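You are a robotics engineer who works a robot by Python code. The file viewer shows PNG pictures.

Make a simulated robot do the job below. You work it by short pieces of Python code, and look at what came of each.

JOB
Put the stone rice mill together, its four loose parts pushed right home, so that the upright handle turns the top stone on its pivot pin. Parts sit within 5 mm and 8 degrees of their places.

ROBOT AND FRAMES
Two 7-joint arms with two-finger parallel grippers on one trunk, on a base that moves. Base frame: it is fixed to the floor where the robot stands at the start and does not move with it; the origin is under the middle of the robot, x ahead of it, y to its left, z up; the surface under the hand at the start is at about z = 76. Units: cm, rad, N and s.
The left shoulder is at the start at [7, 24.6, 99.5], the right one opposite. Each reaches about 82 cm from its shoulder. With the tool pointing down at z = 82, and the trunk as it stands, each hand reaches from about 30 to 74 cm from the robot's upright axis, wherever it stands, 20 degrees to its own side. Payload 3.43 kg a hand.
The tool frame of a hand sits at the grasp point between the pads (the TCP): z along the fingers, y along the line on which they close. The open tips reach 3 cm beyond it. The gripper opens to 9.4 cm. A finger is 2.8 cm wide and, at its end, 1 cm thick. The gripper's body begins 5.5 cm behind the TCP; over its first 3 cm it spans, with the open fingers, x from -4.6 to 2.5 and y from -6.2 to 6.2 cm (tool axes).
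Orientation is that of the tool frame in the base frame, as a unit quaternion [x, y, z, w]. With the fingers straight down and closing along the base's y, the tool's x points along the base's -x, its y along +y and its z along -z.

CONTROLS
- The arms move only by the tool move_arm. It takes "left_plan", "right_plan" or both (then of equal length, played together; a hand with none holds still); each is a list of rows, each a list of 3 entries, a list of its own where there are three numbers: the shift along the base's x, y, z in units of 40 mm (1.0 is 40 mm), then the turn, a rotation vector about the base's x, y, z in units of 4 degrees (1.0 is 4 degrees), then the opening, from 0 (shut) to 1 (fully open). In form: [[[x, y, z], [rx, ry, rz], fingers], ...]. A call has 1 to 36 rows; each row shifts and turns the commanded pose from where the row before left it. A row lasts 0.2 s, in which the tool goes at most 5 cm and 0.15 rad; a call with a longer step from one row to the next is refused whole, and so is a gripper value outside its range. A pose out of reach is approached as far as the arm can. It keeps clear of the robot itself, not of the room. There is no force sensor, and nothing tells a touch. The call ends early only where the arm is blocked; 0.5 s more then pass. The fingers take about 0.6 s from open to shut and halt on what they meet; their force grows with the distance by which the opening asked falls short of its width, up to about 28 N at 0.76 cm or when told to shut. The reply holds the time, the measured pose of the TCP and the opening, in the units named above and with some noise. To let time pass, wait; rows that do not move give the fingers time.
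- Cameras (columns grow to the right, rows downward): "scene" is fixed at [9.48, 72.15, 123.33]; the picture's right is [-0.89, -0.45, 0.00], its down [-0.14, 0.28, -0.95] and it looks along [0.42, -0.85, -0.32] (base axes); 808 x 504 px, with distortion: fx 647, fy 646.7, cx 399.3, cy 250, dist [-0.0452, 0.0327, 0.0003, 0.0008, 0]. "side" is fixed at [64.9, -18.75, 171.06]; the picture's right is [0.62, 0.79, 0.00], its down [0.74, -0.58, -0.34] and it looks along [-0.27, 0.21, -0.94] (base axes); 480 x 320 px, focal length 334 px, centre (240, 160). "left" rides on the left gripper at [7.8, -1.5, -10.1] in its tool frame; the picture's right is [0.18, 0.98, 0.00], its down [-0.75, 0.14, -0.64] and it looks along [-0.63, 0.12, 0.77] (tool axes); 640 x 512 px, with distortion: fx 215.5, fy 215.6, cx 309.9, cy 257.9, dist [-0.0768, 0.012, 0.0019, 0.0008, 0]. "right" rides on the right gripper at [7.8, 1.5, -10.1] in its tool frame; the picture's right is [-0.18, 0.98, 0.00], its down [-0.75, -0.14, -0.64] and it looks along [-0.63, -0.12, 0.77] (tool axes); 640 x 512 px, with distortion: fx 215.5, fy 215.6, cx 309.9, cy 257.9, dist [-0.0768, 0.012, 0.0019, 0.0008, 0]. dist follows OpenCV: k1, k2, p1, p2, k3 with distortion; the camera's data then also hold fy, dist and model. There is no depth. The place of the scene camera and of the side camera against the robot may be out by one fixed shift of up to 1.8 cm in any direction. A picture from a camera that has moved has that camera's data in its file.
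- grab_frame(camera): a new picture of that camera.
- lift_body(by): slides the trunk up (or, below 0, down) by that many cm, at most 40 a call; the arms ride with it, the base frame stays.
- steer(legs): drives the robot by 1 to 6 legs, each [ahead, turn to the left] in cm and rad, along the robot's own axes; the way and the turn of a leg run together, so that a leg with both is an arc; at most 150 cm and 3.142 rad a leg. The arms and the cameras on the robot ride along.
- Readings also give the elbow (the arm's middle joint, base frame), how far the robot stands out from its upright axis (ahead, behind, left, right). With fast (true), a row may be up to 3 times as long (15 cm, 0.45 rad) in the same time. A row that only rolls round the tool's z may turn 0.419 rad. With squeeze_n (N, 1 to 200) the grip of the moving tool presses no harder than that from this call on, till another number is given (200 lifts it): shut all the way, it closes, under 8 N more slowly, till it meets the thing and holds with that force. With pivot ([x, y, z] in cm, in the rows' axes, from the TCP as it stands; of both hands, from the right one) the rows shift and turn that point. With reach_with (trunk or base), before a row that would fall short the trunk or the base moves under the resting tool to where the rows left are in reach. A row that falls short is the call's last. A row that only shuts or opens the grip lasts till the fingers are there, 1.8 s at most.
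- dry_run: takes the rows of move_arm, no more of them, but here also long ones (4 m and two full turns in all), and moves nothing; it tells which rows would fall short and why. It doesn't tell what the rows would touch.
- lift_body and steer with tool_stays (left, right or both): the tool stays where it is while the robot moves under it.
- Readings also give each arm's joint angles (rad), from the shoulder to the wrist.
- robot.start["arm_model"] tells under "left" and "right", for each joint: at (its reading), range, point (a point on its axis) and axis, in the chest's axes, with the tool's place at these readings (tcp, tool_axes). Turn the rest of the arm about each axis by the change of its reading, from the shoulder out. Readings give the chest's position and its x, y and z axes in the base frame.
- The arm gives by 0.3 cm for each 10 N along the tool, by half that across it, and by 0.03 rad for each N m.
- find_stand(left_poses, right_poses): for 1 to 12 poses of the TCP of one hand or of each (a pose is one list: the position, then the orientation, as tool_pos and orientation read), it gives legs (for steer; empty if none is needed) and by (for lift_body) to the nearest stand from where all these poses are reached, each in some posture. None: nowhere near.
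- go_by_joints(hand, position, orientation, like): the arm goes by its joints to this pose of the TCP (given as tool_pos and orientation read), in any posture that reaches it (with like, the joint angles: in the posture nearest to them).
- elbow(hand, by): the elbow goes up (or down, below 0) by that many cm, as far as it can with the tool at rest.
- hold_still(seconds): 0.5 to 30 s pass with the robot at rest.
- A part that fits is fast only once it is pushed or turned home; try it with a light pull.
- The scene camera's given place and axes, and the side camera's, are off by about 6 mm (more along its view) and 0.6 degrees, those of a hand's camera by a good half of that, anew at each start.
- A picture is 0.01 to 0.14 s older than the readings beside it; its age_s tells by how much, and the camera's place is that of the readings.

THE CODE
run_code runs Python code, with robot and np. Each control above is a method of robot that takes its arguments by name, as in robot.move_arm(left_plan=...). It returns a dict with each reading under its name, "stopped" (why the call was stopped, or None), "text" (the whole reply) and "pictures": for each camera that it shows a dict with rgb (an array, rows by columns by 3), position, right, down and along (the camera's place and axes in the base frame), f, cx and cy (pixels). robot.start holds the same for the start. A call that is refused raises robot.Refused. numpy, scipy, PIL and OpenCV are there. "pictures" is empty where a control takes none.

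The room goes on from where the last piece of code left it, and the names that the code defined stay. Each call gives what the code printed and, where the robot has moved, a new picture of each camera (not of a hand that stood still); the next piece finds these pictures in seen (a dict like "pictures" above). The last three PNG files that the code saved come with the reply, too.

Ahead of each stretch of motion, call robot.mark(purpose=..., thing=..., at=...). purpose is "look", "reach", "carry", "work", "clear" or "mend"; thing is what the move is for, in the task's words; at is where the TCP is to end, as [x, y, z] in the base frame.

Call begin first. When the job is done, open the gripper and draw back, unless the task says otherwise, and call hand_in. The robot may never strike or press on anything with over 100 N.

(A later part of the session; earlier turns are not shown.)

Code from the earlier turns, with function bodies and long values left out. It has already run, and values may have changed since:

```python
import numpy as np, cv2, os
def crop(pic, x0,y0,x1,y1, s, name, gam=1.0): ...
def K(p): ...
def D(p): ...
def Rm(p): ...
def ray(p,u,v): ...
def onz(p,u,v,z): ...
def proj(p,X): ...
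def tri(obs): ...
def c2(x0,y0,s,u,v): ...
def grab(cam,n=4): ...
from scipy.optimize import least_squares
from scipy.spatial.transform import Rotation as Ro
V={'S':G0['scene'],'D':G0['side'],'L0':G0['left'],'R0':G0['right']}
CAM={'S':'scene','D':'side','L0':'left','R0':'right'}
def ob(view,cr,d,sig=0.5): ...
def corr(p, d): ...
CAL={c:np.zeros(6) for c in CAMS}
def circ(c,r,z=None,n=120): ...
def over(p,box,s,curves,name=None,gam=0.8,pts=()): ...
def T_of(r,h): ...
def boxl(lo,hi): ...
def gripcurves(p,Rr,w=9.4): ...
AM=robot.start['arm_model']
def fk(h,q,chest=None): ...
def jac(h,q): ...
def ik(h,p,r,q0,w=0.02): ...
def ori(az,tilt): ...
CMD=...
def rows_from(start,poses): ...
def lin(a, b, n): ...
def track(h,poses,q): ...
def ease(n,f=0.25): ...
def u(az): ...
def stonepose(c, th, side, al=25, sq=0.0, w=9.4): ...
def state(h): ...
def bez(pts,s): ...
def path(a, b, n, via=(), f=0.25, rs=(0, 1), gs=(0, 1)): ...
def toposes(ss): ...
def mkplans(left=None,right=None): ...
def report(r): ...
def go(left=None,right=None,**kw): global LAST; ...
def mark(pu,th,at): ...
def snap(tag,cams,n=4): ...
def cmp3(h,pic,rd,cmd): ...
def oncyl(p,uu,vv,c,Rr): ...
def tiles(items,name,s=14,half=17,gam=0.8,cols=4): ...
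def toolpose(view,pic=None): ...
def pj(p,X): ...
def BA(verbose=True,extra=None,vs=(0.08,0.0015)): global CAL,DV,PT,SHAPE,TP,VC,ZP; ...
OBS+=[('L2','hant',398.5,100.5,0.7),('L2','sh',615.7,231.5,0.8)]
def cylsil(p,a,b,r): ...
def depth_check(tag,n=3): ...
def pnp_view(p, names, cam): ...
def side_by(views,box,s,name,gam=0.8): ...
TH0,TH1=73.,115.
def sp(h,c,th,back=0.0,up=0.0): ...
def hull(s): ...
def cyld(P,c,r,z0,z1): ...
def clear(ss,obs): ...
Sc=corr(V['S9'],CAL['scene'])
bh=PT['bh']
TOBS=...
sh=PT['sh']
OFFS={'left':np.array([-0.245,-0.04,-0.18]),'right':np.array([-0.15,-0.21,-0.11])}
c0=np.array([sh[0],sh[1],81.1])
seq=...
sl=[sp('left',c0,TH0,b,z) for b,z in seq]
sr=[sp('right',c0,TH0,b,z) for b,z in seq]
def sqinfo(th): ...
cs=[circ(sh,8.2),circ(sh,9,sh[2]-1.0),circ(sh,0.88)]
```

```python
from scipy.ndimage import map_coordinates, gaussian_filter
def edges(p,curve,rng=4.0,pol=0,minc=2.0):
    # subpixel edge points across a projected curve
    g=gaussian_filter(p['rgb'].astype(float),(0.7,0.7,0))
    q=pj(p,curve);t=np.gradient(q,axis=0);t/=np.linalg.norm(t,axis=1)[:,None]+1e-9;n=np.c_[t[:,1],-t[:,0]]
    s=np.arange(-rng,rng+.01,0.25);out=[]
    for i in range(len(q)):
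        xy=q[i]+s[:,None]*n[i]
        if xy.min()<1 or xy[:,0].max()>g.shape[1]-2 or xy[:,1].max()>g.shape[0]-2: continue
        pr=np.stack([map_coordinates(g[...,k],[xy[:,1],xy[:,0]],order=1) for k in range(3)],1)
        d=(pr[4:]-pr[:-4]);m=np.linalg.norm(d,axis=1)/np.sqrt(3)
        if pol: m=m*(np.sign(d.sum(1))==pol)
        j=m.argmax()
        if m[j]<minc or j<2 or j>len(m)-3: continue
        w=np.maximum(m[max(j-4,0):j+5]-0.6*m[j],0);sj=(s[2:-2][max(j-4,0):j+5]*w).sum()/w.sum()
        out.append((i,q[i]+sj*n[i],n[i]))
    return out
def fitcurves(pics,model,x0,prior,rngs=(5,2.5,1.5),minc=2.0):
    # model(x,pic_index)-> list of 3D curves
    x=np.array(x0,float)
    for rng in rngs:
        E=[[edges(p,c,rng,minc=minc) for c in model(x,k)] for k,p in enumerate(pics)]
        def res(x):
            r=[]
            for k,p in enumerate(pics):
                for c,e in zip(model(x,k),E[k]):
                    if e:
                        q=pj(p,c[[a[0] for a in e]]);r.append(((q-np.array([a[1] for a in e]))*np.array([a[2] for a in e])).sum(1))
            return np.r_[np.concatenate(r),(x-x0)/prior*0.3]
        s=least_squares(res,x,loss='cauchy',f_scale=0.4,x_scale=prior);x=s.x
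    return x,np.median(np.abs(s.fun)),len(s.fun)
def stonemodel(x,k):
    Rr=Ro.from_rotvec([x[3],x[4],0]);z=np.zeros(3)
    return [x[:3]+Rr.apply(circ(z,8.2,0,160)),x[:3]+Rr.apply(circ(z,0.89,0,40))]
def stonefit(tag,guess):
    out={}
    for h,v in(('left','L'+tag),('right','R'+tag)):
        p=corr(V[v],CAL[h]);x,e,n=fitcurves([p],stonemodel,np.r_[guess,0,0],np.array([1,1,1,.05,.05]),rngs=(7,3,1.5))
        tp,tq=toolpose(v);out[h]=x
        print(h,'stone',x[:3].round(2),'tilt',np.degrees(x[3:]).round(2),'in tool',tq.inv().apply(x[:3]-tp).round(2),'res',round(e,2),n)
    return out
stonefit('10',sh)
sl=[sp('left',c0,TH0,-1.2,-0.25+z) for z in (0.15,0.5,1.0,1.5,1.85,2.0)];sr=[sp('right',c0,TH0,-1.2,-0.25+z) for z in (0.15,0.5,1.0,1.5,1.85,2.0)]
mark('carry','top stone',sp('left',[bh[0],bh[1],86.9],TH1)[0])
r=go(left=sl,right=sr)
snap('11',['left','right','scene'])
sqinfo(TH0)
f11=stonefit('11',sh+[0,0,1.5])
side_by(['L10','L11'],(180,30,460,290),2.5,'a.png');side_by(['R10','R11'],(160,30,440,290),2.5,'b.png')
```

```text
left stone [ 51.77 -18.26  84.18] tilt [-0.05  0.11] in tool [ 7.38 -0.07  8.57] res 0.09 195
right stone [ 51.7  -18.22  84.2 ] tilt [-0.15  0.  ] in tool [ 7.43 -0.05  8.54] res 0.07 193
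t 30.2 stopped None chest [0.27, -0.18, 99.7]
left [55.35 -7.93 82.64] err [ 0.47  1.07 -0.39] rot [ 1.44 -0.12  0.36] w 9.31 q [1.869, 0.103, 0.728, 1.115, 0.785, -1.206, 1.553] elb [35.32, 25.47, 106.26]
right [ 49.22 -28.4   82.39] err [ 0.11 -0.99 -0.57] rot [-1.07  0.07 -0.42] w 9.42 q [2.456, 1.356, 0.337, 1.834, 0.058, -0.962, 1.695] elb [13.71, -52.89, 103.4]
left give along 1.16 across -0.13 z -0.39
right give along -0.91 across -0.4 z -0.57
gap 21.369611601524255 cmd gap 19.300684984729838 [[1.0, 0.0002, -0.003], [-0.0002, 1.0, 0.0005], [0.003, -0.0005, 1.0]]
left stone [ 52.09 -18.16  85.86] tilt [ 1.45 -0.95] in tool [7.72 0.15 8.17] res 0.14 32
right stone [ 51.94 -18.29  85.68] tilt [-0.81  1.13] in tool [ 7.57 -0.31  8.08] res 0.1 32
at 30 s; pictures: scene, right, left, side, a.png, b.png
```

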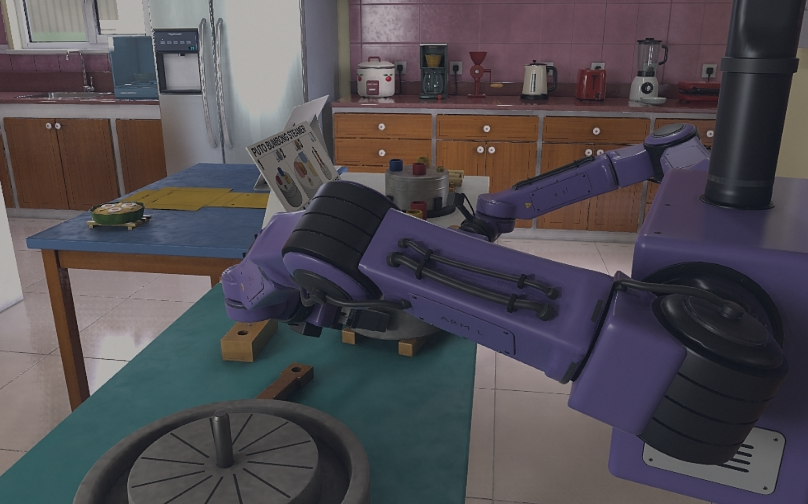

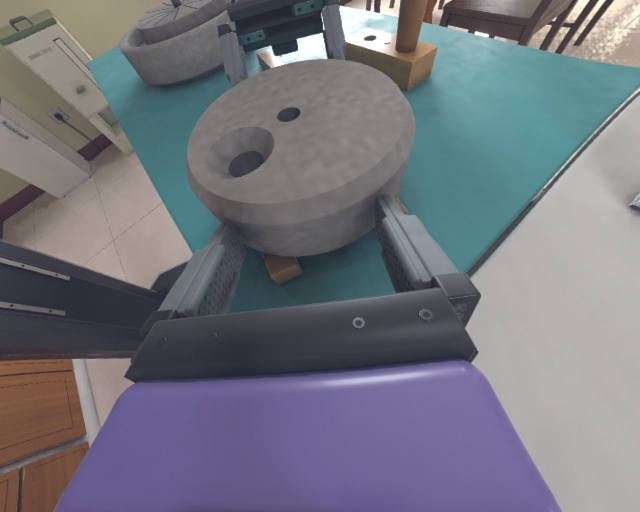

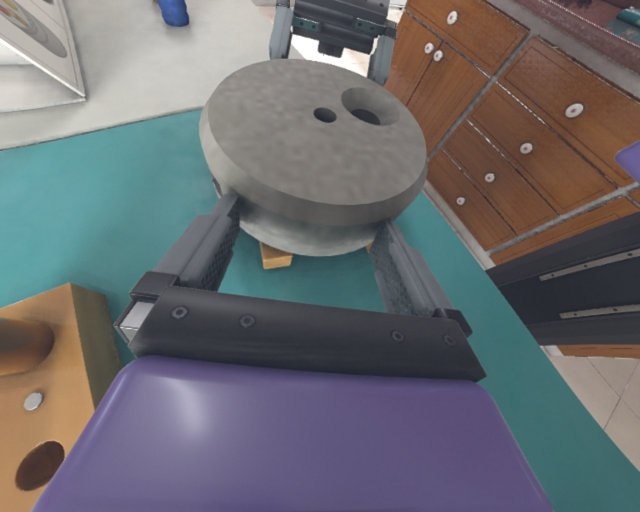

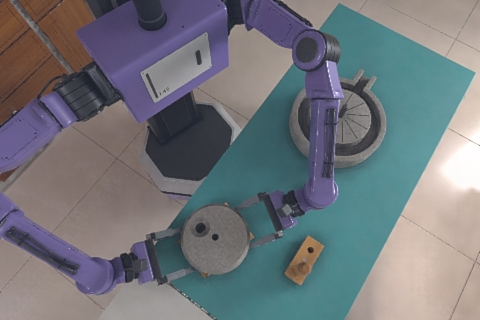

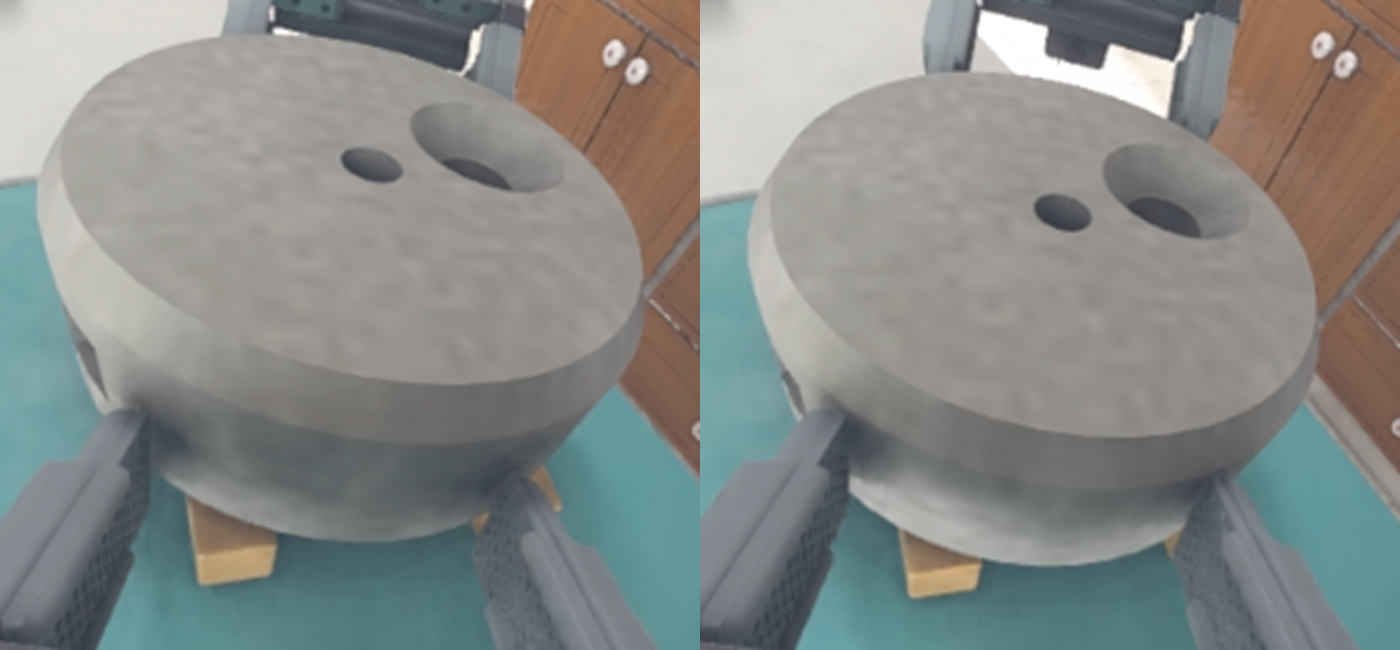

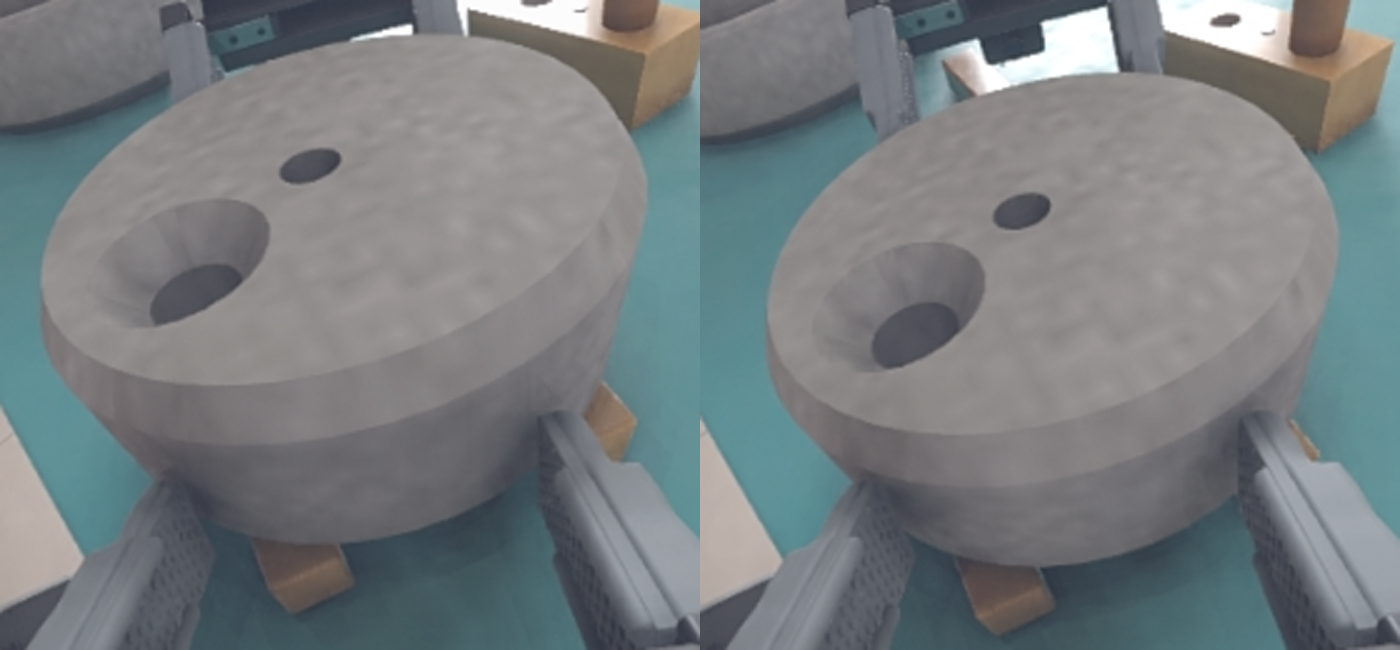

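```python
f11=stonefit('11',sh+[0.1,0,0.1])
for nm,v in(('10',V['L10']),('11',V['L11'])):
    rd=v['rd']
    for h in('left','right'):
        p,q=T_of(rd,h);cm=v['cmd'][h];print(nm,h,'err tool',q.inv().apply(p-cm[0]).round(2),'rot tool',q.inv().apply(np.degrees((q*cm[1].inv()).as_rotvec())).round(2))
    print(rd['chest position'],rd['chest axes'])
side_by(['S10','S11'],(320,300,460,370),5,'a.png',.6)
x=f11['left']
over(corr(V['L11'],CAL['left']),(180,30,460,290),4,stonemodel(x,0)+[circ(x[:3],9,x[2]-1),circ(x[:3],9,x[2]-5.7)],'b.png')
```

```text
left stone [ 52.27 -18.13  84.13] tilt [0.   0.04] in tool [ 6.14 -0.03  8.87] res 0.09 200
right stone [ 52.25 -18.27  84.15] tilt [-0.08 -0.06] in tool [ 6.24 -0.03  8.84] res 0.08 197
10 left err tool [-0.33  0.28 -1.12] rot tool [ 0.12 -0.19  0.12]
10 right err tool [-0.5   0.11 -1.21] rot tool [-0.06  0.35  0.07]
[-0.25, 0.04, 99.68] [[1.0, -0.0005, 0.0023], [0.0005, 1.0, 0.0], [-0.0023, 0.0, 1.0]]
11 left err tool [-0.86 -0.14 -0.86] rot tool [ 0.19 -1.41 -0.43]
11 right err tool [-0.91  0.4  -0.56] rot tool [-0.48 -1.04 -0.05]
[0.27, -0.18, 99.7] [[1.0, 0.0002, -0.003], [-0.0002, 1.0, 0.0005], [0.003, -0.0005, 1.0]]
at 30 s; pictures: a.png, b.png
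```

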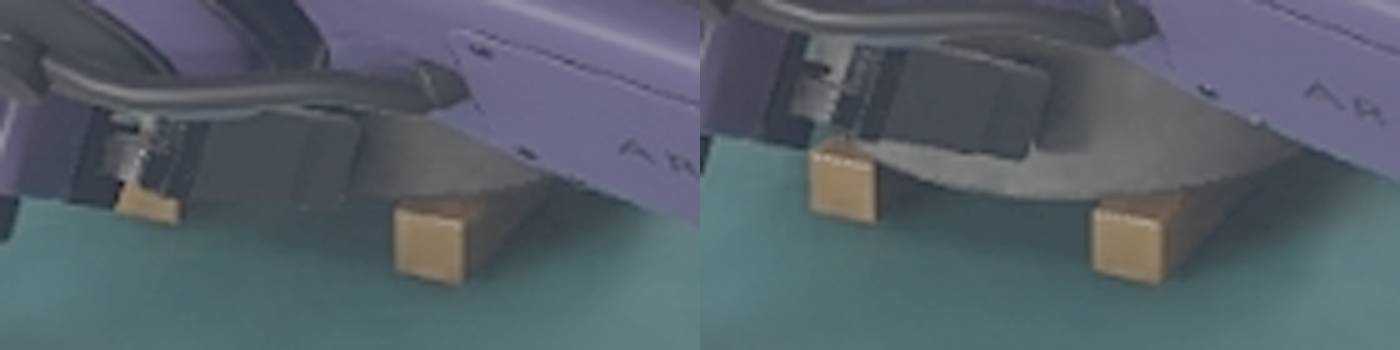

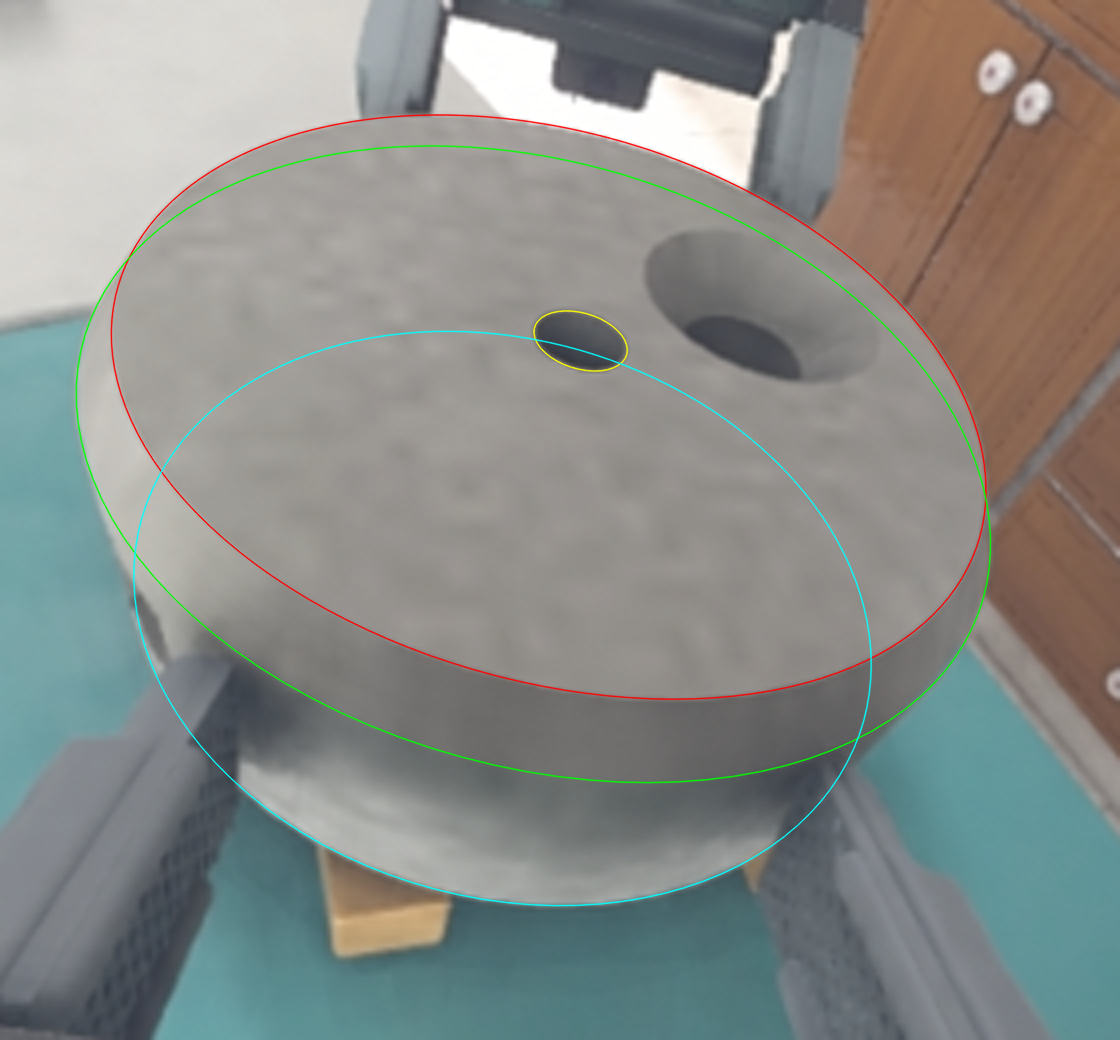

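```python
def cr(h,c,th,beta,ax,zc):
    # upper fingertip corners at distance ax from the stone's axis (along the squeeze line), at height zc
    az=th if h=='left' else th-180
    r=ori(az,-beta);tip=np.array([c[0],c[1],zc])+u(az)*ax
    return (tip-r.apply([1.38,0,2.97])-OFFS[h],az,-beta,1.0)
def fingerpts(s,h):
    R_=ori(s[1],s[2]);w=s[3]*9.4+0.2
    pts=[[x,sg*(w/2+t*(1.0 if z>0.3 else 1.5)),z] for x in np.linspace(-1.4,1.4,5) for sg in(-1,1) for t in(0,.5,1) for z in np.arange(3,-5.6,-0.25)]
    return s[0]+OFFS[h]+R_.apply(pts)
def boxd(P,o,ex,ey,lx,ly,z1):
    a=(P-o)@ex;b=(P-o)@ey
    d=np.c_[np.maximum(-a,a-lx),np.maximum(-b,b-ly),P[:,2]-z1]
    return (np.linalg.norm(np.maximum(d,0),axis=1)+np.minimum(d.max(1),0)).min()
for n in['b1a','b1b','b1c','b2a','b2b','b2d']: print(n,PT[n])
ey=PT['b1c']-PT['b1a'];ey[2]=0;Lb=np.linalg.norm(ey);ey/=Lb;ex=np.array([-ey[1],ey[0],0])
bat=lambda P:min(boxd(P,PT['b1a'],ex,ey,2.35,Lb,78.05),boxd(P,PT['b2a'],ex,ey,2.35,Lb,78.05))
c1=np.array([52.1,-18.25]);BETA=29
for th in(58,60,62,64,66):
    print(th,[round(bat(fingerpts(cr(h,c1,th,BETA,ax,77.55),h)),2) for h in('left','right') for ax in(8.6,7.1,6.7)])
TH0=61.
def regrip(h):
    out=[]
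    cc=c0[:2]
    for ax,zc in[(6.6,82.45),(7.2,82.25),(8.0,82.15)]: out.append(cr(h,cc,73,65,ax,zc))
    n=10
    for s in ease(n,0.2):
        out.append(cr(h,cc+(c1-cc)*s,73+(TH0-73)*min(1,s*1.6),65+(BETA-65)*s,8.0+0.9*min(1,s*3),82.15+(78.1-82.15)*s**1.6))
    return out
sl,sr=regrip('left'),regrip('right')
for h,ss in(('left',sl),('right',sr)):
    print(h,'bat',[round(bat(fingerpts(s,h)),1) for s in ss])
    print(h,'stone',[round(cyld(np.r_[fingerpts(s,h),hull(s)+OFFS[h]],c1,9,78.4,84.1),1) for s in ss])
    print(h,'table',[round(hull(s)[:,2].min()+OFFS[h][2]-75.94,1) for s in ss],'handle',min(cyld(hull(s),PT['hant'],1.5,76,89.4) for s in ss))
print(robot.dry_run(**mkplans(left=sl,right=sr))['text'])
for th1 in(100,105,110):
    pl={}
    for h,ss in(('left',sl),('right',sr)):
        ps=[ss[-1],cr(h,c1,TH0,BETA,6.2,77.4)]+[cr(h,c1+(bh[:2]-c1)*s,TH0+(th1-TH0)*s,BETA,6.2,77.4+14*min(1,s*3)) for s in np.linspace(0.05,1,20)]+[cr(h,bh,th1,BETA,6.2,84)]
        o=track(h,toposes(ps),np.array(LAST[h+'_joint angles']))
        print(th1,h,[(i,o[i][0].round(2),round(o[i][1],2)) for i in(1,12,21,22)])
        pl[h+'_plan']=rows_from(CMD[h],toposes(ps))
    print(robot.dry_run(**pl)['text'])
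```

```text
b1a [ 45.47  -10.12   78.019]
b1b [ 47.892 -10.046  78.   ]
b1c [ 45.881 -26.963  78.014]
b2a [55.424 -9.872 78.016]
b2b [57.763 -9.81  78.014]
b2d [ 58.194 -26.578  78.011]
58 [np.float64(2.85), np.float64(2.02), np.float64(1.8), np.float64(2.29), np.float64(1.47), np.float64(1.25)]
60 [np.float64(2.68), np.float64(1.9), np.float64(1.69), np.float64(2.13), np.float64(1.35), np.float64(1.14)]
62 [np.float64(2.51), np.float64(1.77), np.float64(1.58), np.float64(1.96), np.float64(1.22), np.float64(1.03)]
64 [np.float64(2.33), np.float64(1.64), np.float64(1.45), np.float64(1.77), np.float64(1.08), np.float64(0.9)]
66 [np.float64(2.13), np.float64(1.49), np.float64(1.32), np.float64(1.58), np.float64(0.94), np.float64(0.77)]
left bat [np.float64(2.0), np.float64(1.9), np.float64(2.0), np.float64(2.1), np.float64(2.3), np.float64(2.7), np.float64(3.0), np.float64(3.3), np.float64(3.4), np.float64(3.1), np.float64(2.8), np.float64(2.8), np.float64(2.8)]
left stone [np.float64(-1.2), np.float64(-0.7), np.float64(-0.0), np.float64(0.1), np.float64(0.3), np.float64(0.6), np.float64(0.9), np.float64(0.9), np.float64(0.9), np.float64(1.0), np.float64(1.0), np.float64(1.0), np.float64(1.1)]
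left table [np.float64(4.0), np.float64(3.8), np.float64(3.7), np.float64(3.7), np.float64(3.6), np.float64(3.4), np.float64(3.2), np.float64(2.8), np.float64(2.4), np.float64(1.9), np.float64(1.4), np.float64(0.9), np.float64(0.8)] handle 3.357989304287682
right bat [np.float64(2.1), np.float64(2.0), np.float64(2.0), np.float64(2.1), np.float64(2.3), np.float64(2.6), np.float64(2.9), np.float64(3.0), np.float64(3.1), np.float64(2.7), np.float64(2.4), np.float64(2.2), np.float64(2.2)]
right stone [np.float64(-0.9), np.float64(-0.4), np.float64(0.3), np.float64(0.3), np.float64(0.6), np.float64(0.9), np.float64(1.1), np.float64(1.1), np.float64(1.1), np.float64(1.1), np.float64(1.0), np.float64(1.0), np.float64(1.1)]
right table [np.float64(4.0), np.float64(3.8), np.float64(3.7), np.float64(3.7), np.float64(3.6), np.float64(3.4), np.float64(3.2), np.float64(2.8), np.float64(2.4), np.float64(1.9), np.float64(1.4), np.float64(0.9), np.float64(0.8)] handle 24.224637456491596
every row is in reach
100 left [(1, array([ 1.89, -0.3 ,  0.49,  0.72,  0.55, -1.44,  1.88]), np.float64(0.0)), (12, array([ 2.7 ,  0.34,  0.2 ,  1.69,  0.49, -1.29,  1.79]), np.float64(0.0)), (21, array([ 2.97,  0.52, -0.36,  1.72,  0.49, -1.42,  1.66]), np.float64(0.0)), (22, array([ 2.85,  0.59, -0.36,  1.77,  0.41, -1.21,  1.51]), np.float64(0.0))]
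100 right [(1, array([ 2.67,  0.65,  0.02,  2.05, -0.05, -0.53,  2.04]), np.float64(0.0)), (12, array([ 2.64,  0.18,  0.61,  1.77,  0.24, -0.86,  2.36]), np.float64(0.0)), (21, array([ 2.26, -0.39,  0.83,  0.93,  0.34, -1.23,  2.49]), np.float64(0.0)), (22, array([ 2.16, -0.4 ,  0.78,  1.01,  0.27, -1.05,  2.38]), np.float64(0.0))]
every row is in reach
105 left [(1, array([ 1.89, -0.3 ,  0.49,  0.72,  0.55, -1.44,  1.88]), np.float64(0.0)), (12, array([ 2.73,  0.34,  0.18,  1.73,  0.49, -1.25,  1.81]), np.float64(0.0)), (21, array([ 2.97,  0.4 , -0.45,  1.79,  0.63, -1.37,  1.59]), np.float64(0.0)), (22, array([ 2.85,  0.47, -0.45,  1.84,  0.57, -1.16,  1.43]), np.float64(0.0))]
105 right [(1, array([ 2.67,  0.65,  0.02,  2.05, -0.05, -0.53,  2.04]), np.float64(0.0)), (12, array([ 2.61,  0.19,  0.62,  1.74,  0.23, -0.91,  2.32]), np.float64(0.0)), (21, array([ 2.17, -0.4 ,  0.87,  0.8 ,  0.3 , -1.35,  2.47]), np.float64(0.0)), (22, array([ 2.07, -0.4 ,  0.83,  0.89,  0.21, -1.17,  2.36]), np.float64(0.0))]
every row is in reach
110 left [(1, array([ 1.89, -0.3 ,  0.49,  0.72,  0.55, -1.44,  1.88]), np.float64(0.0)), (12, array([ 2.76,  0.33,  0.17,  1.77,  0.5 , -1.21,  1.82]), np.float64(0.0)), (21, array([ 2.97,  0.29, -0.52,  1.85,  0.74, -1.34,  1.55]), np.float64(0.0)), (22, array([ 2.84,  0.38, -0.51,  1.9 ,  0.71, -1.12,  1.37]), np.float64(0.0))]
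110 right [(1, array([ 2.67,  0.65,  0.02,  2.05, -0.05, -0.53,  2.04]), np.float64(0.0)), (12, array([ 2.58,  0.19,  0.63,  1.71,  0.24, -0.95,  2.29]), np.float64(0.0)), (21, array([ 1.99, -0.4 ,  1.12,  0.63,  0.03, -1.53,  2.53]), np.float64(0.0)), (22, array([ 1.9 , -0.38,  1.05,  0.74, -0.06, -1.34,  2.43]), np.float64(0.0))]
every row is in reach
at 30 s; pictures: scene, side
```

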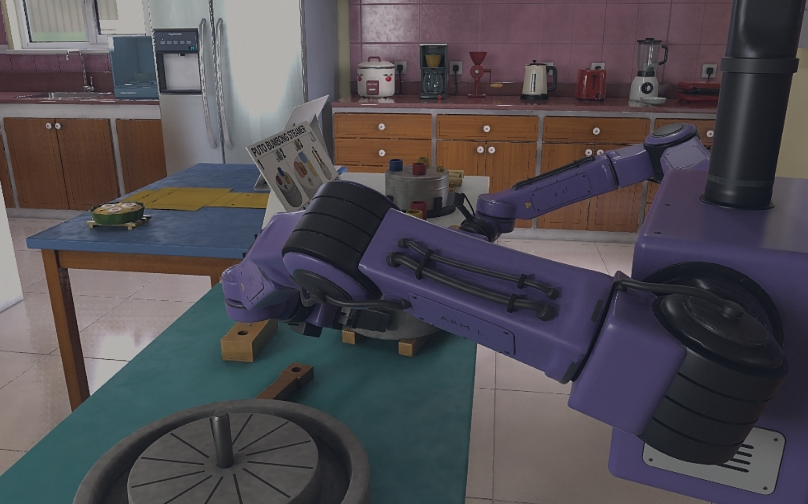

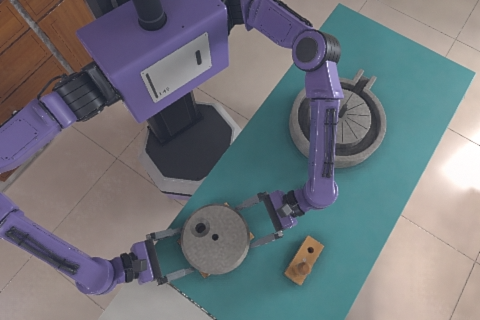

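```python
def inbase(s,bx,by,bt):
    Rb=Ro.from_euler('z',-bt,degrees=True);return (Rb.apply(s[0]-[bx,by,0]),s[1]-bt,s[2],s[3])
def ikm(h,p,r,q0):
    rg=np.array(AM[h]['range'])
    def f(q):
        P,Rr,_,_=fk(h,q);m=np.minimum(q-rg[:,0],rg[:,1]-q)
        return np.r_[P-p,20*(Rr*r.inv()).as_rotvec(),0.003*(q-q0),0.1*np.maximum(0,0.5-m)]
    s=least_squares(f,np.clip(q0,rg[:,0]+1e-3,rg[:,1]-1e-3),bounds=(rg[:,0],rg[:,1]))
    return s.x,np.linalg.norm(s.fun[:6])
for bx,bt,th1 in[(0,0,105),(8,0,115),(8,8,115),(10,10,120),(12,12,120)]:
    print('== base',bx,bt,'th1',th1)
    for h in('left','right'):
        q=np.array(LAST[h+'_joint angles'])
        for s in(cr(h,c1,63,BETA,6.2,77.4),cr(h,bh,th1,BETA,6.2,91)):
            s=inbase(s,bx,0,bt);q,e=ikm(h,s[0],ori(s[1],s[2]),q);pts=fk(h,q)[2]
            print('  ',h,q.round(2),round(e,2),'dist',np.linalg.norm(pts[5]-pts[1]).round(1),'elbow',pts[3].round(0))
# base clearance
print(robot.start['stands out'])
crop(V['D10'],100,60,300,220,6,'a.png',0.7)
```

```text
== base 0 0 th1 105
   left [ 1.53 -0.04  1.53  0.79 -0.61 -1.61  2.34] 0.0 dist 59.9 elbow [36. 21. 98.]
   left [ 2.47  1.56  0.96  1.79 -0.43 -1.93  2.76] 0.0 dist 43.8 elbow [ 10.  54. 100.]
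   right [ 2.59  0.98  0.25  2.02 -0.64 -0.73  2.55] 0.0 dist 38.4 elbow [ 18. -48. 112.]
   right [ 2.   -0.31  1.2   0.81 -0.15 -1.4   2.65] 0.0 dist 59.7 elbow [ 32. -13. 110.]
== base 8 0 th1 115
   left [ 1.87  0.09  1.08  1.33 -0.34 -1.14  2.26] 0.0 dist 52.9 elbow [ 35.  25. 107.]
   left [ 1.15  2.03  2.2   2.16 -0.38 -1.64  2.68] 0.0 dist 34.9 elbow [ -2.  52. 105.]
   right [ 2.74  0.01 -0.32  2.32  1.34 -0.8   0.96] 0.0 dist 30.7 elbow [ 21. -26. 125.]
   right [ 2.06 -0.24  1.26  1.06 -0.17 -1.34  2.6 ] 0.0 dist 56.8 elbow [ 32. -15. 111.]
== base 8 8 th1 115
   left [ 1.52 -0.06  1.55  1.1  -0.72 -1.51  2.49] 0.0 dist 56.3 elbow [36. 20. 98.]
   left [ 1.33  1.68  2.11  2.08 -0.47 -1.78  2.87] 0.0 dist 37.0 elbow [  7.  54. 101.]
   right [ 2.72 -0.06 -0.56  2.42  1.51 -0.95  0.84] 0.0 dist 28.0 elbow [ 21. -25. 125.]
   right [ 2.18 -0.06  1.12  1.28 -0.11 -1.19  2.56] 0.0 dist 53.7 elbow [ 31. -20. 115.]
== base 10 10 th1 120
   left [ 1.53 -0.07  1.53  1.17 -0.73 -1.48  2.51] 0.0 dist 55.4 elbow [36. 20. 98.]
   left [ 1.3   1.74  2.15  2.17 -0.49 -1.71  2.92] 0.0 dist 34.6 elbow [  5.  54. 102.]
   right [ 0.69  2.15  2.14  2.5  -0.91 -0.78  2.65] 0.0 dist 25.6 elbow [ -1. -50. 111.]
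   right [ 2.16 -0.02  1.16  1.32 -0.14 -1.22  2.55] 0.0 dist 53.0 elbow [ 32. -21. 114.]
== base 12 12 th1 120
   left [ 1.55 -0.08  1.49  1.23 -0.72 -1.43  2.52] 0.0 dist 54.5 elbow [36. 19. 99.]
   left [ 1.3   1.75  2.15  2.2  -0.48 -1.71  2.91] 0.0 dist 33.8 elbow [  5.  54. 102.]
   right [ 0.73  2.25  2.05  2.51 -0.77 -0.79  2.48] 1.38 dist 25.3 elbow [ -3. -49. 112.]
   right [ 2.24  0.02  1.1   1.44 -0.11 -1.13  2.54] 0.0 dist 50.9 elbow [ 31. -23. 116.]
[48.5, 27.2, 39.7, 48.5]
at 30 s; pictures: a.png
```

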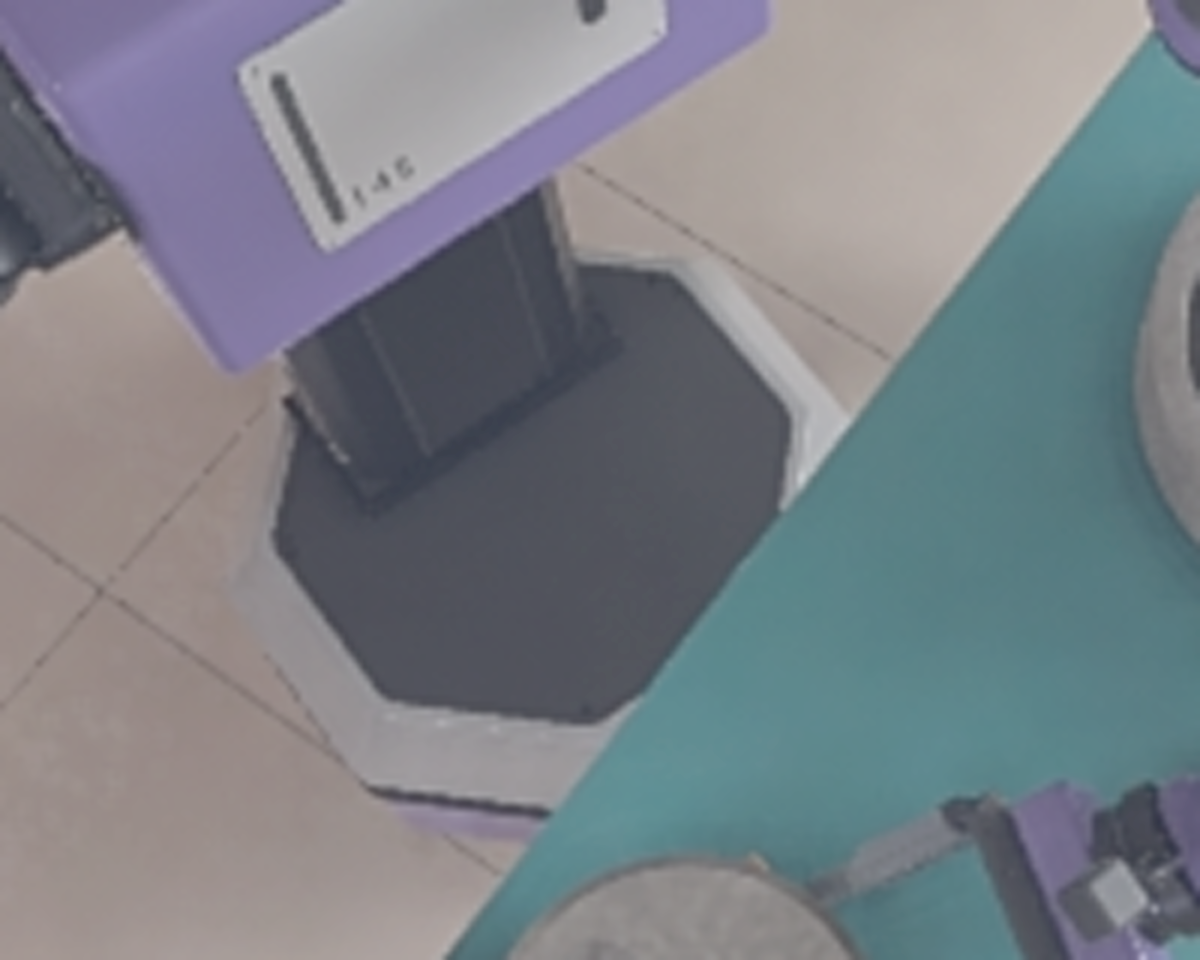

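```python
TH0=62.
sl,sr=regrip('left'),regrip('right')
mark('mend','top stone',cr('left',c1,TH0,BETA,7.1,77.55)[0])
r=go(left=sl,right=sr)
snap('12',['left','right','scene','side'])
cmp3('left',V['L12'],LAST,CMD['left'][0]);cmp3('right',V['R12'],LAST,CMD['right'][0])
print(LAST['chest axes'])
f12=stonefit('12',[52.1,-18.25,84.14])
```

```text
t 33.4 stopped None chest [-0.02, -0.09, 99.68]
left [57.62 -8.05 80.11] err [-0.15 -0.04 -0.1 ] rot [ 0.08  0.09 -0.  ] w 9.19 q [1.901, -0.25, 0.497, 0.74, 0.541, -1.45, 1.862] elb [33.98, 15.99, 106.2]
right [ 46.82 -28.1   79.96] err [-0.01  0.14 -0.18] rot [ 0.19 -0.48 -0.1 ] w 9.42 q [2.562, 1.29, 0.391, 2.059, -0.892, -0.981, 2.773] elb [14.59, -52.01, 105.87]
left read-cmd [-0.15 -0.04 -0.1 ] cam-cmd [-0.15 -0.07 -0.24] fk-cmd [-0.08 -0.15  0.08] fkrot [-0.21 -0.06 -0.06]
right read-cmd [-0.01  0.14 -0.18] cam-cmd [ 0.01 -0.04 -0.19] fk-cmd [ 0.01  0.   -0.11] fkrot [-0.03  0.12 -0.01]
[[1.0, 0.0, -0.0002], [0.0, 1.0, 0.0002], [0.0002, -0.0002, 1.0]]
left stone [ 52.28 -18.18  84.02] tilt [ 0.02 -0.03] in tool [11.95 -0.01  1.99] res 0.1 65
right stone [ 52.26 -18.28  84.3 ] tilt [-0.33 -0.56] in tool [12.08  0.14  1.79] res 0.08 54
at 33 s; pictures: scene, right, left, side
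```

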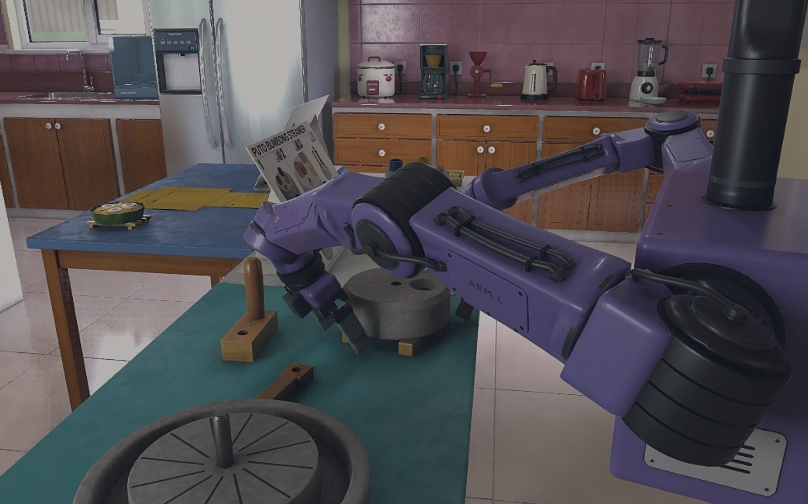

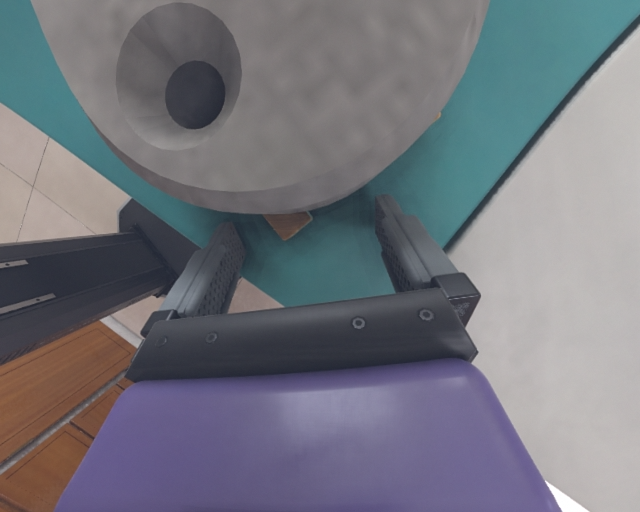

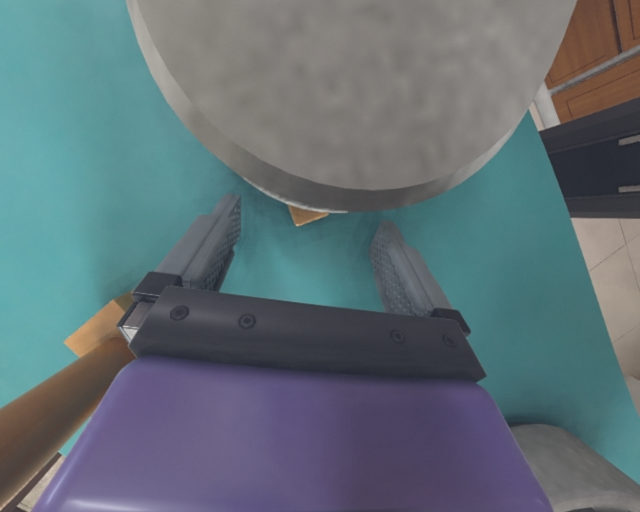

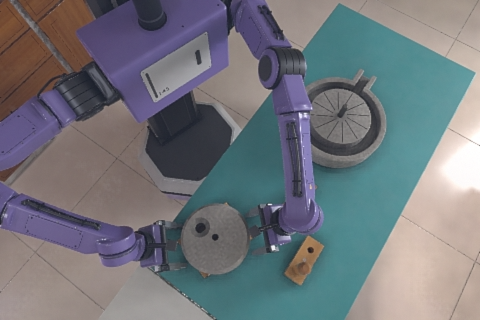

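```python
def stonemodel2(x,k):
    Rr=Ro.from_rotvec([x[3],x[4],0]);z=np.zeros(3)
    return [x[:3]+Rr.apply(circ(z,8.2,0,240)),x[:3]+Rr.apply(circ(z,9.0,-1.0,240)),x[:3]+Rr.apply(circ(z,0.89,0,40))]
def holemodel(x,k): return [circ(x[:3],0.89,n=40)]
for nm in('S12','D12'):
    p=corr(V[nm],CAL[CAM[nm]]);x,e,n=fitcurves([p],lambda x,k:stonemodel(np.r_[x,84.13,0,0],k),[52.26,-18.2],np.array([1,1.]),rngs=(2.5,1.5));print(nm,x,e,n)
for h,v,w in(('left','L12',9.19),('right','R12',9.42)):
    p=corr(V[v],CAL[h]);x,e,n=fitcurves([p],stonemodel2,np.r_[52.27,-18.2,84.13,0,0],np.array([1,1,.3,.001,.001]),rngs=(4,2,1.5))
    tp,tq=toolpose(v);print(h,x[:3],e,n,'tcp-cmd',tp-CMD[h][0])
    for sg in(-1,1):
        X=tp+tq.apply([1.38,sg*(w/2+.11),2.97])-x[:3];print('  tip along,across,z',round(X@u(TH0),2),round(X@u(TH0+90),2),round(X[2]+84.13,2))
    over(p,(80,0,560,280),2.5,stonemodel2(x,0),'a.png' if h=='left' else 'b.png')
tp,tq=toolpose('L12')
over(corr(V['S12'],CAL['scene']),(320,290,480,370),8,gripcurves(tp,tq,9.4)[:2]+gripcurves(*toolpose('R12'),9.6)[:2],'c.png',0.55)
```

```text
S12 [ 52.335 -18.285] 0.07025995452237839 143
D12 [ 52.263 -18.177] 0.13694692642735418 152
left [ 52.286 -18.183  84.023] 0.12392171895593694 183 tcp-cmd [-0.125 -0.081 -0.243]
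  tip along,across,z 8.77 -4.69 78.14
  tip along,across,z 8.78 4.72 78.14
right [ 52.247 -18.259  84.192] 0.13086056279246544 159 tcp-cmd [-0.055 -0.044 -0.174]
  tip along,across,z -8.76 4.94 77.98
  tip along,across,z -8.77 -4.7 77.99
at 33 s; pictures: a.png, b.png, c.png
```

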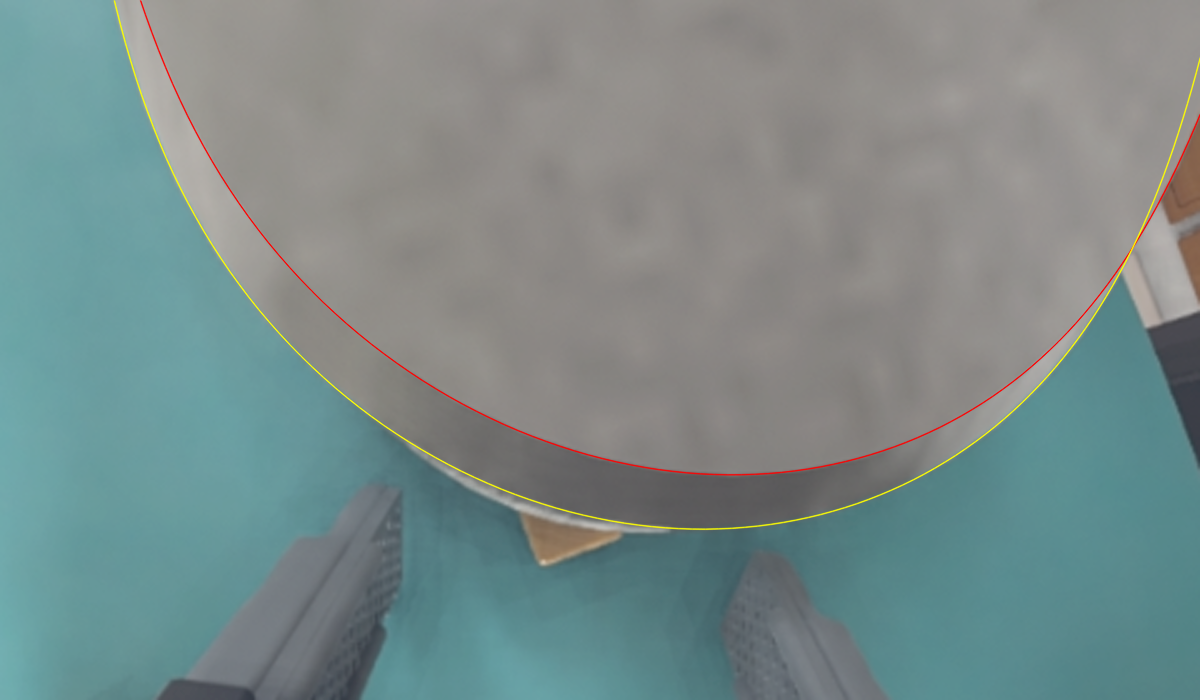

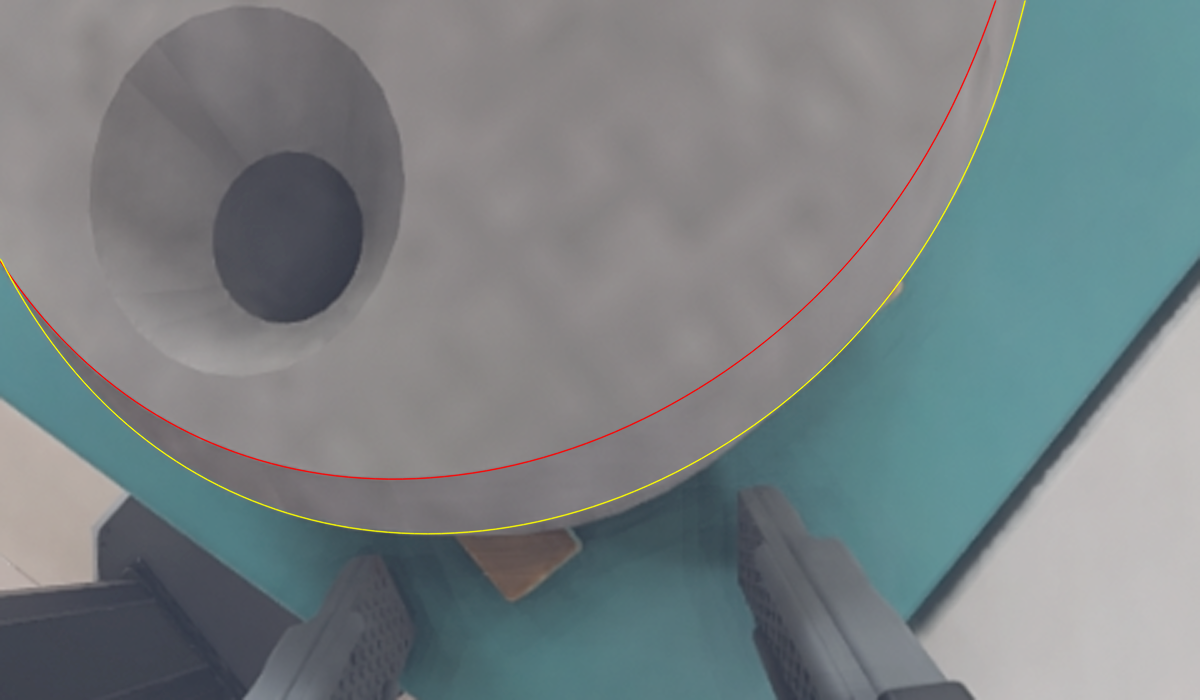

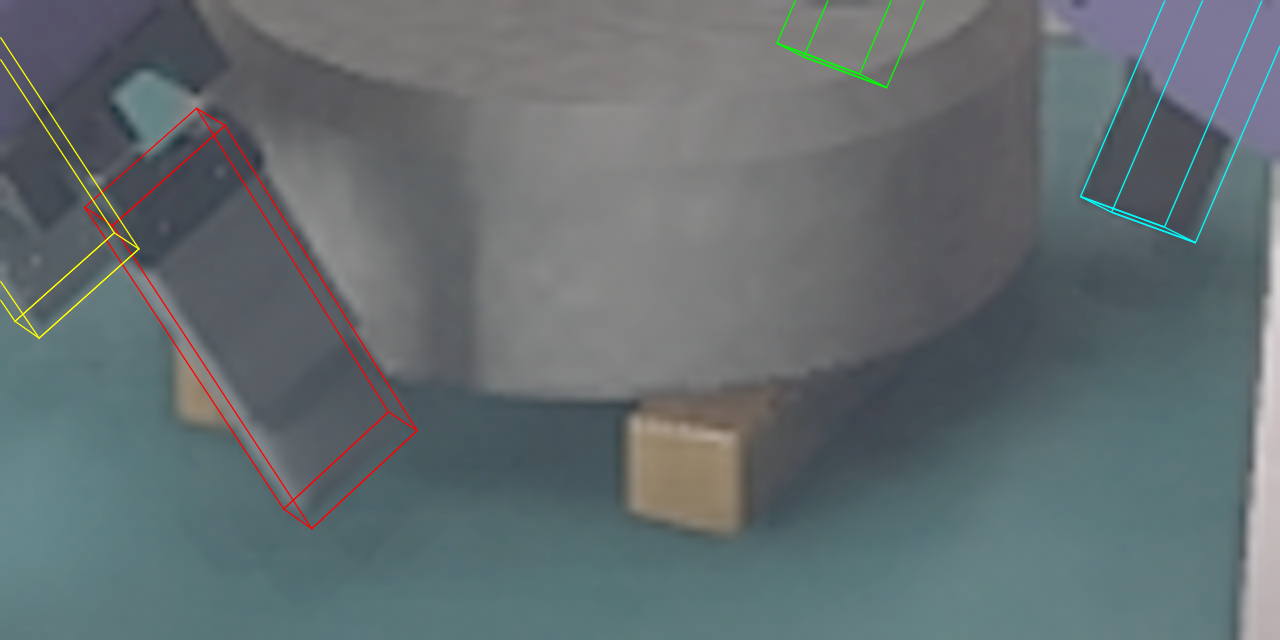

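```python
c1=np.array([52.27,-18.2])
for h,v,xs in(('left','L12',[52.286,-18.183,84.06]),('right','R12',[52.247,-18.259,84.17])):
    tp,tq=toolpose(v);OFFS[h]=tp-np.array(xs)+[c1[0],c1[1],84.13]-CMD[h][0]
print(OFFS)
seq=[(8.6,77.85),(8.2,77.6),(7.7,77.5),(7.25,77.5),(7.0,77.48),(6.7,77.43),(6.4,77.37),(6.15,77.32),(6.1,77.3)]
sl=[cr('left',c1,TH0,BETA,a_,z) for a_,z in seq];sr=[cr('right',c1,TH0,BETA,a_,z) for a_,z in seq]
mark('reach','top stone',cr('left',c1,TH0,BETA,7.1,77.5)[0])
r=go(left=sl,right=sr)
snap('13',['left','right','scene'])
sqinfo(TH0)
def inhand(tag,th,guess,tz=0.001):
    out={}
    for h,v in(('left','L'+tag),('right','R'+tag)):
        w=V[v]['rd'][h+'_gripper_width']
        p=corr(V[v],CAL[h]);x,e,n=fitcurves([p],stonemodel2,np.r_[guess,0,0],np.array([1,1,.5,tz,tz]),rngs=(7,4,2,1.5))
        tp,tq=toolpose(v);out[h]=x
        X=np.mean([tp+tq.apply([1.38,sg*(w/2+.11),2.97])-x[:3] for sg in(-1,1)],0)
        print(h,'stone',x[:3].round(2),np.degrees(x[3:]).round(2),'tip along,across,below top',round(X@u(th),2),round(X@u(th+90),2),round(X[2],2),'res',round(e,2),n)
        over(p,(80,0,560,280),2.5,stonemodel2(x,0),'a.png' if h=='left' else 'b.png')
    return out
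inhand('13',TH0,[c1[0],c1[1],84.13])
side_by(['S12','S13'],(320,290,480,370),4.5,'c.png',.55)
```

```text
{'left': array([-0.141, -0.098, -0.173]), 'right': array([-0.032,  0.015, -0.214])}
t 35.5 stopped None chest [-0.1, 0.02, 99.71]
left [56.97 -9.52 79.5 ] err [0.45 0.86 0.1 ] rot [ 1.14 -0.59  0.37] w 9.32 q [1.906, -0.284, 0.485, 0.754, 0.525, -1.407, 1.873] elb [33.67, 15.54, 106.05]
right [ 47.85 -26.87  79.31] err [-0.35 -0.93 -0.13] rot [-0.71  0.57  0.38] w 9.43 q [2.484, 1.178, 0.429, 2.032, -0.862, -0.908, 2.761] elb [16.77, -50.93, 107.35]
left give along 0.97 across 0.0 z 0.1
right give along -0.99 across -0.13 z -0.13
gap 19.601862156438095 cmd gap 17.644237399278317 [[1.0, -0.0005, 0.0003], [0.0005, 1.0, 0.001], [-0.0003, -0.001, 1.0]]
left stone [ 52.22 -18.06  84.09] [-0.05 -0.01] tip along,across,below top 7.29 -0.07 -6.79 res 0.13 207
right stone [ 52.18 -18.25  84.24] [-0.05  0.  ] tip along,across,below top -7.21 0.05 -6.86 res 0.13 187
at 35 s; pictures: scene, right, left, side, a.png, b.png, c.png
```

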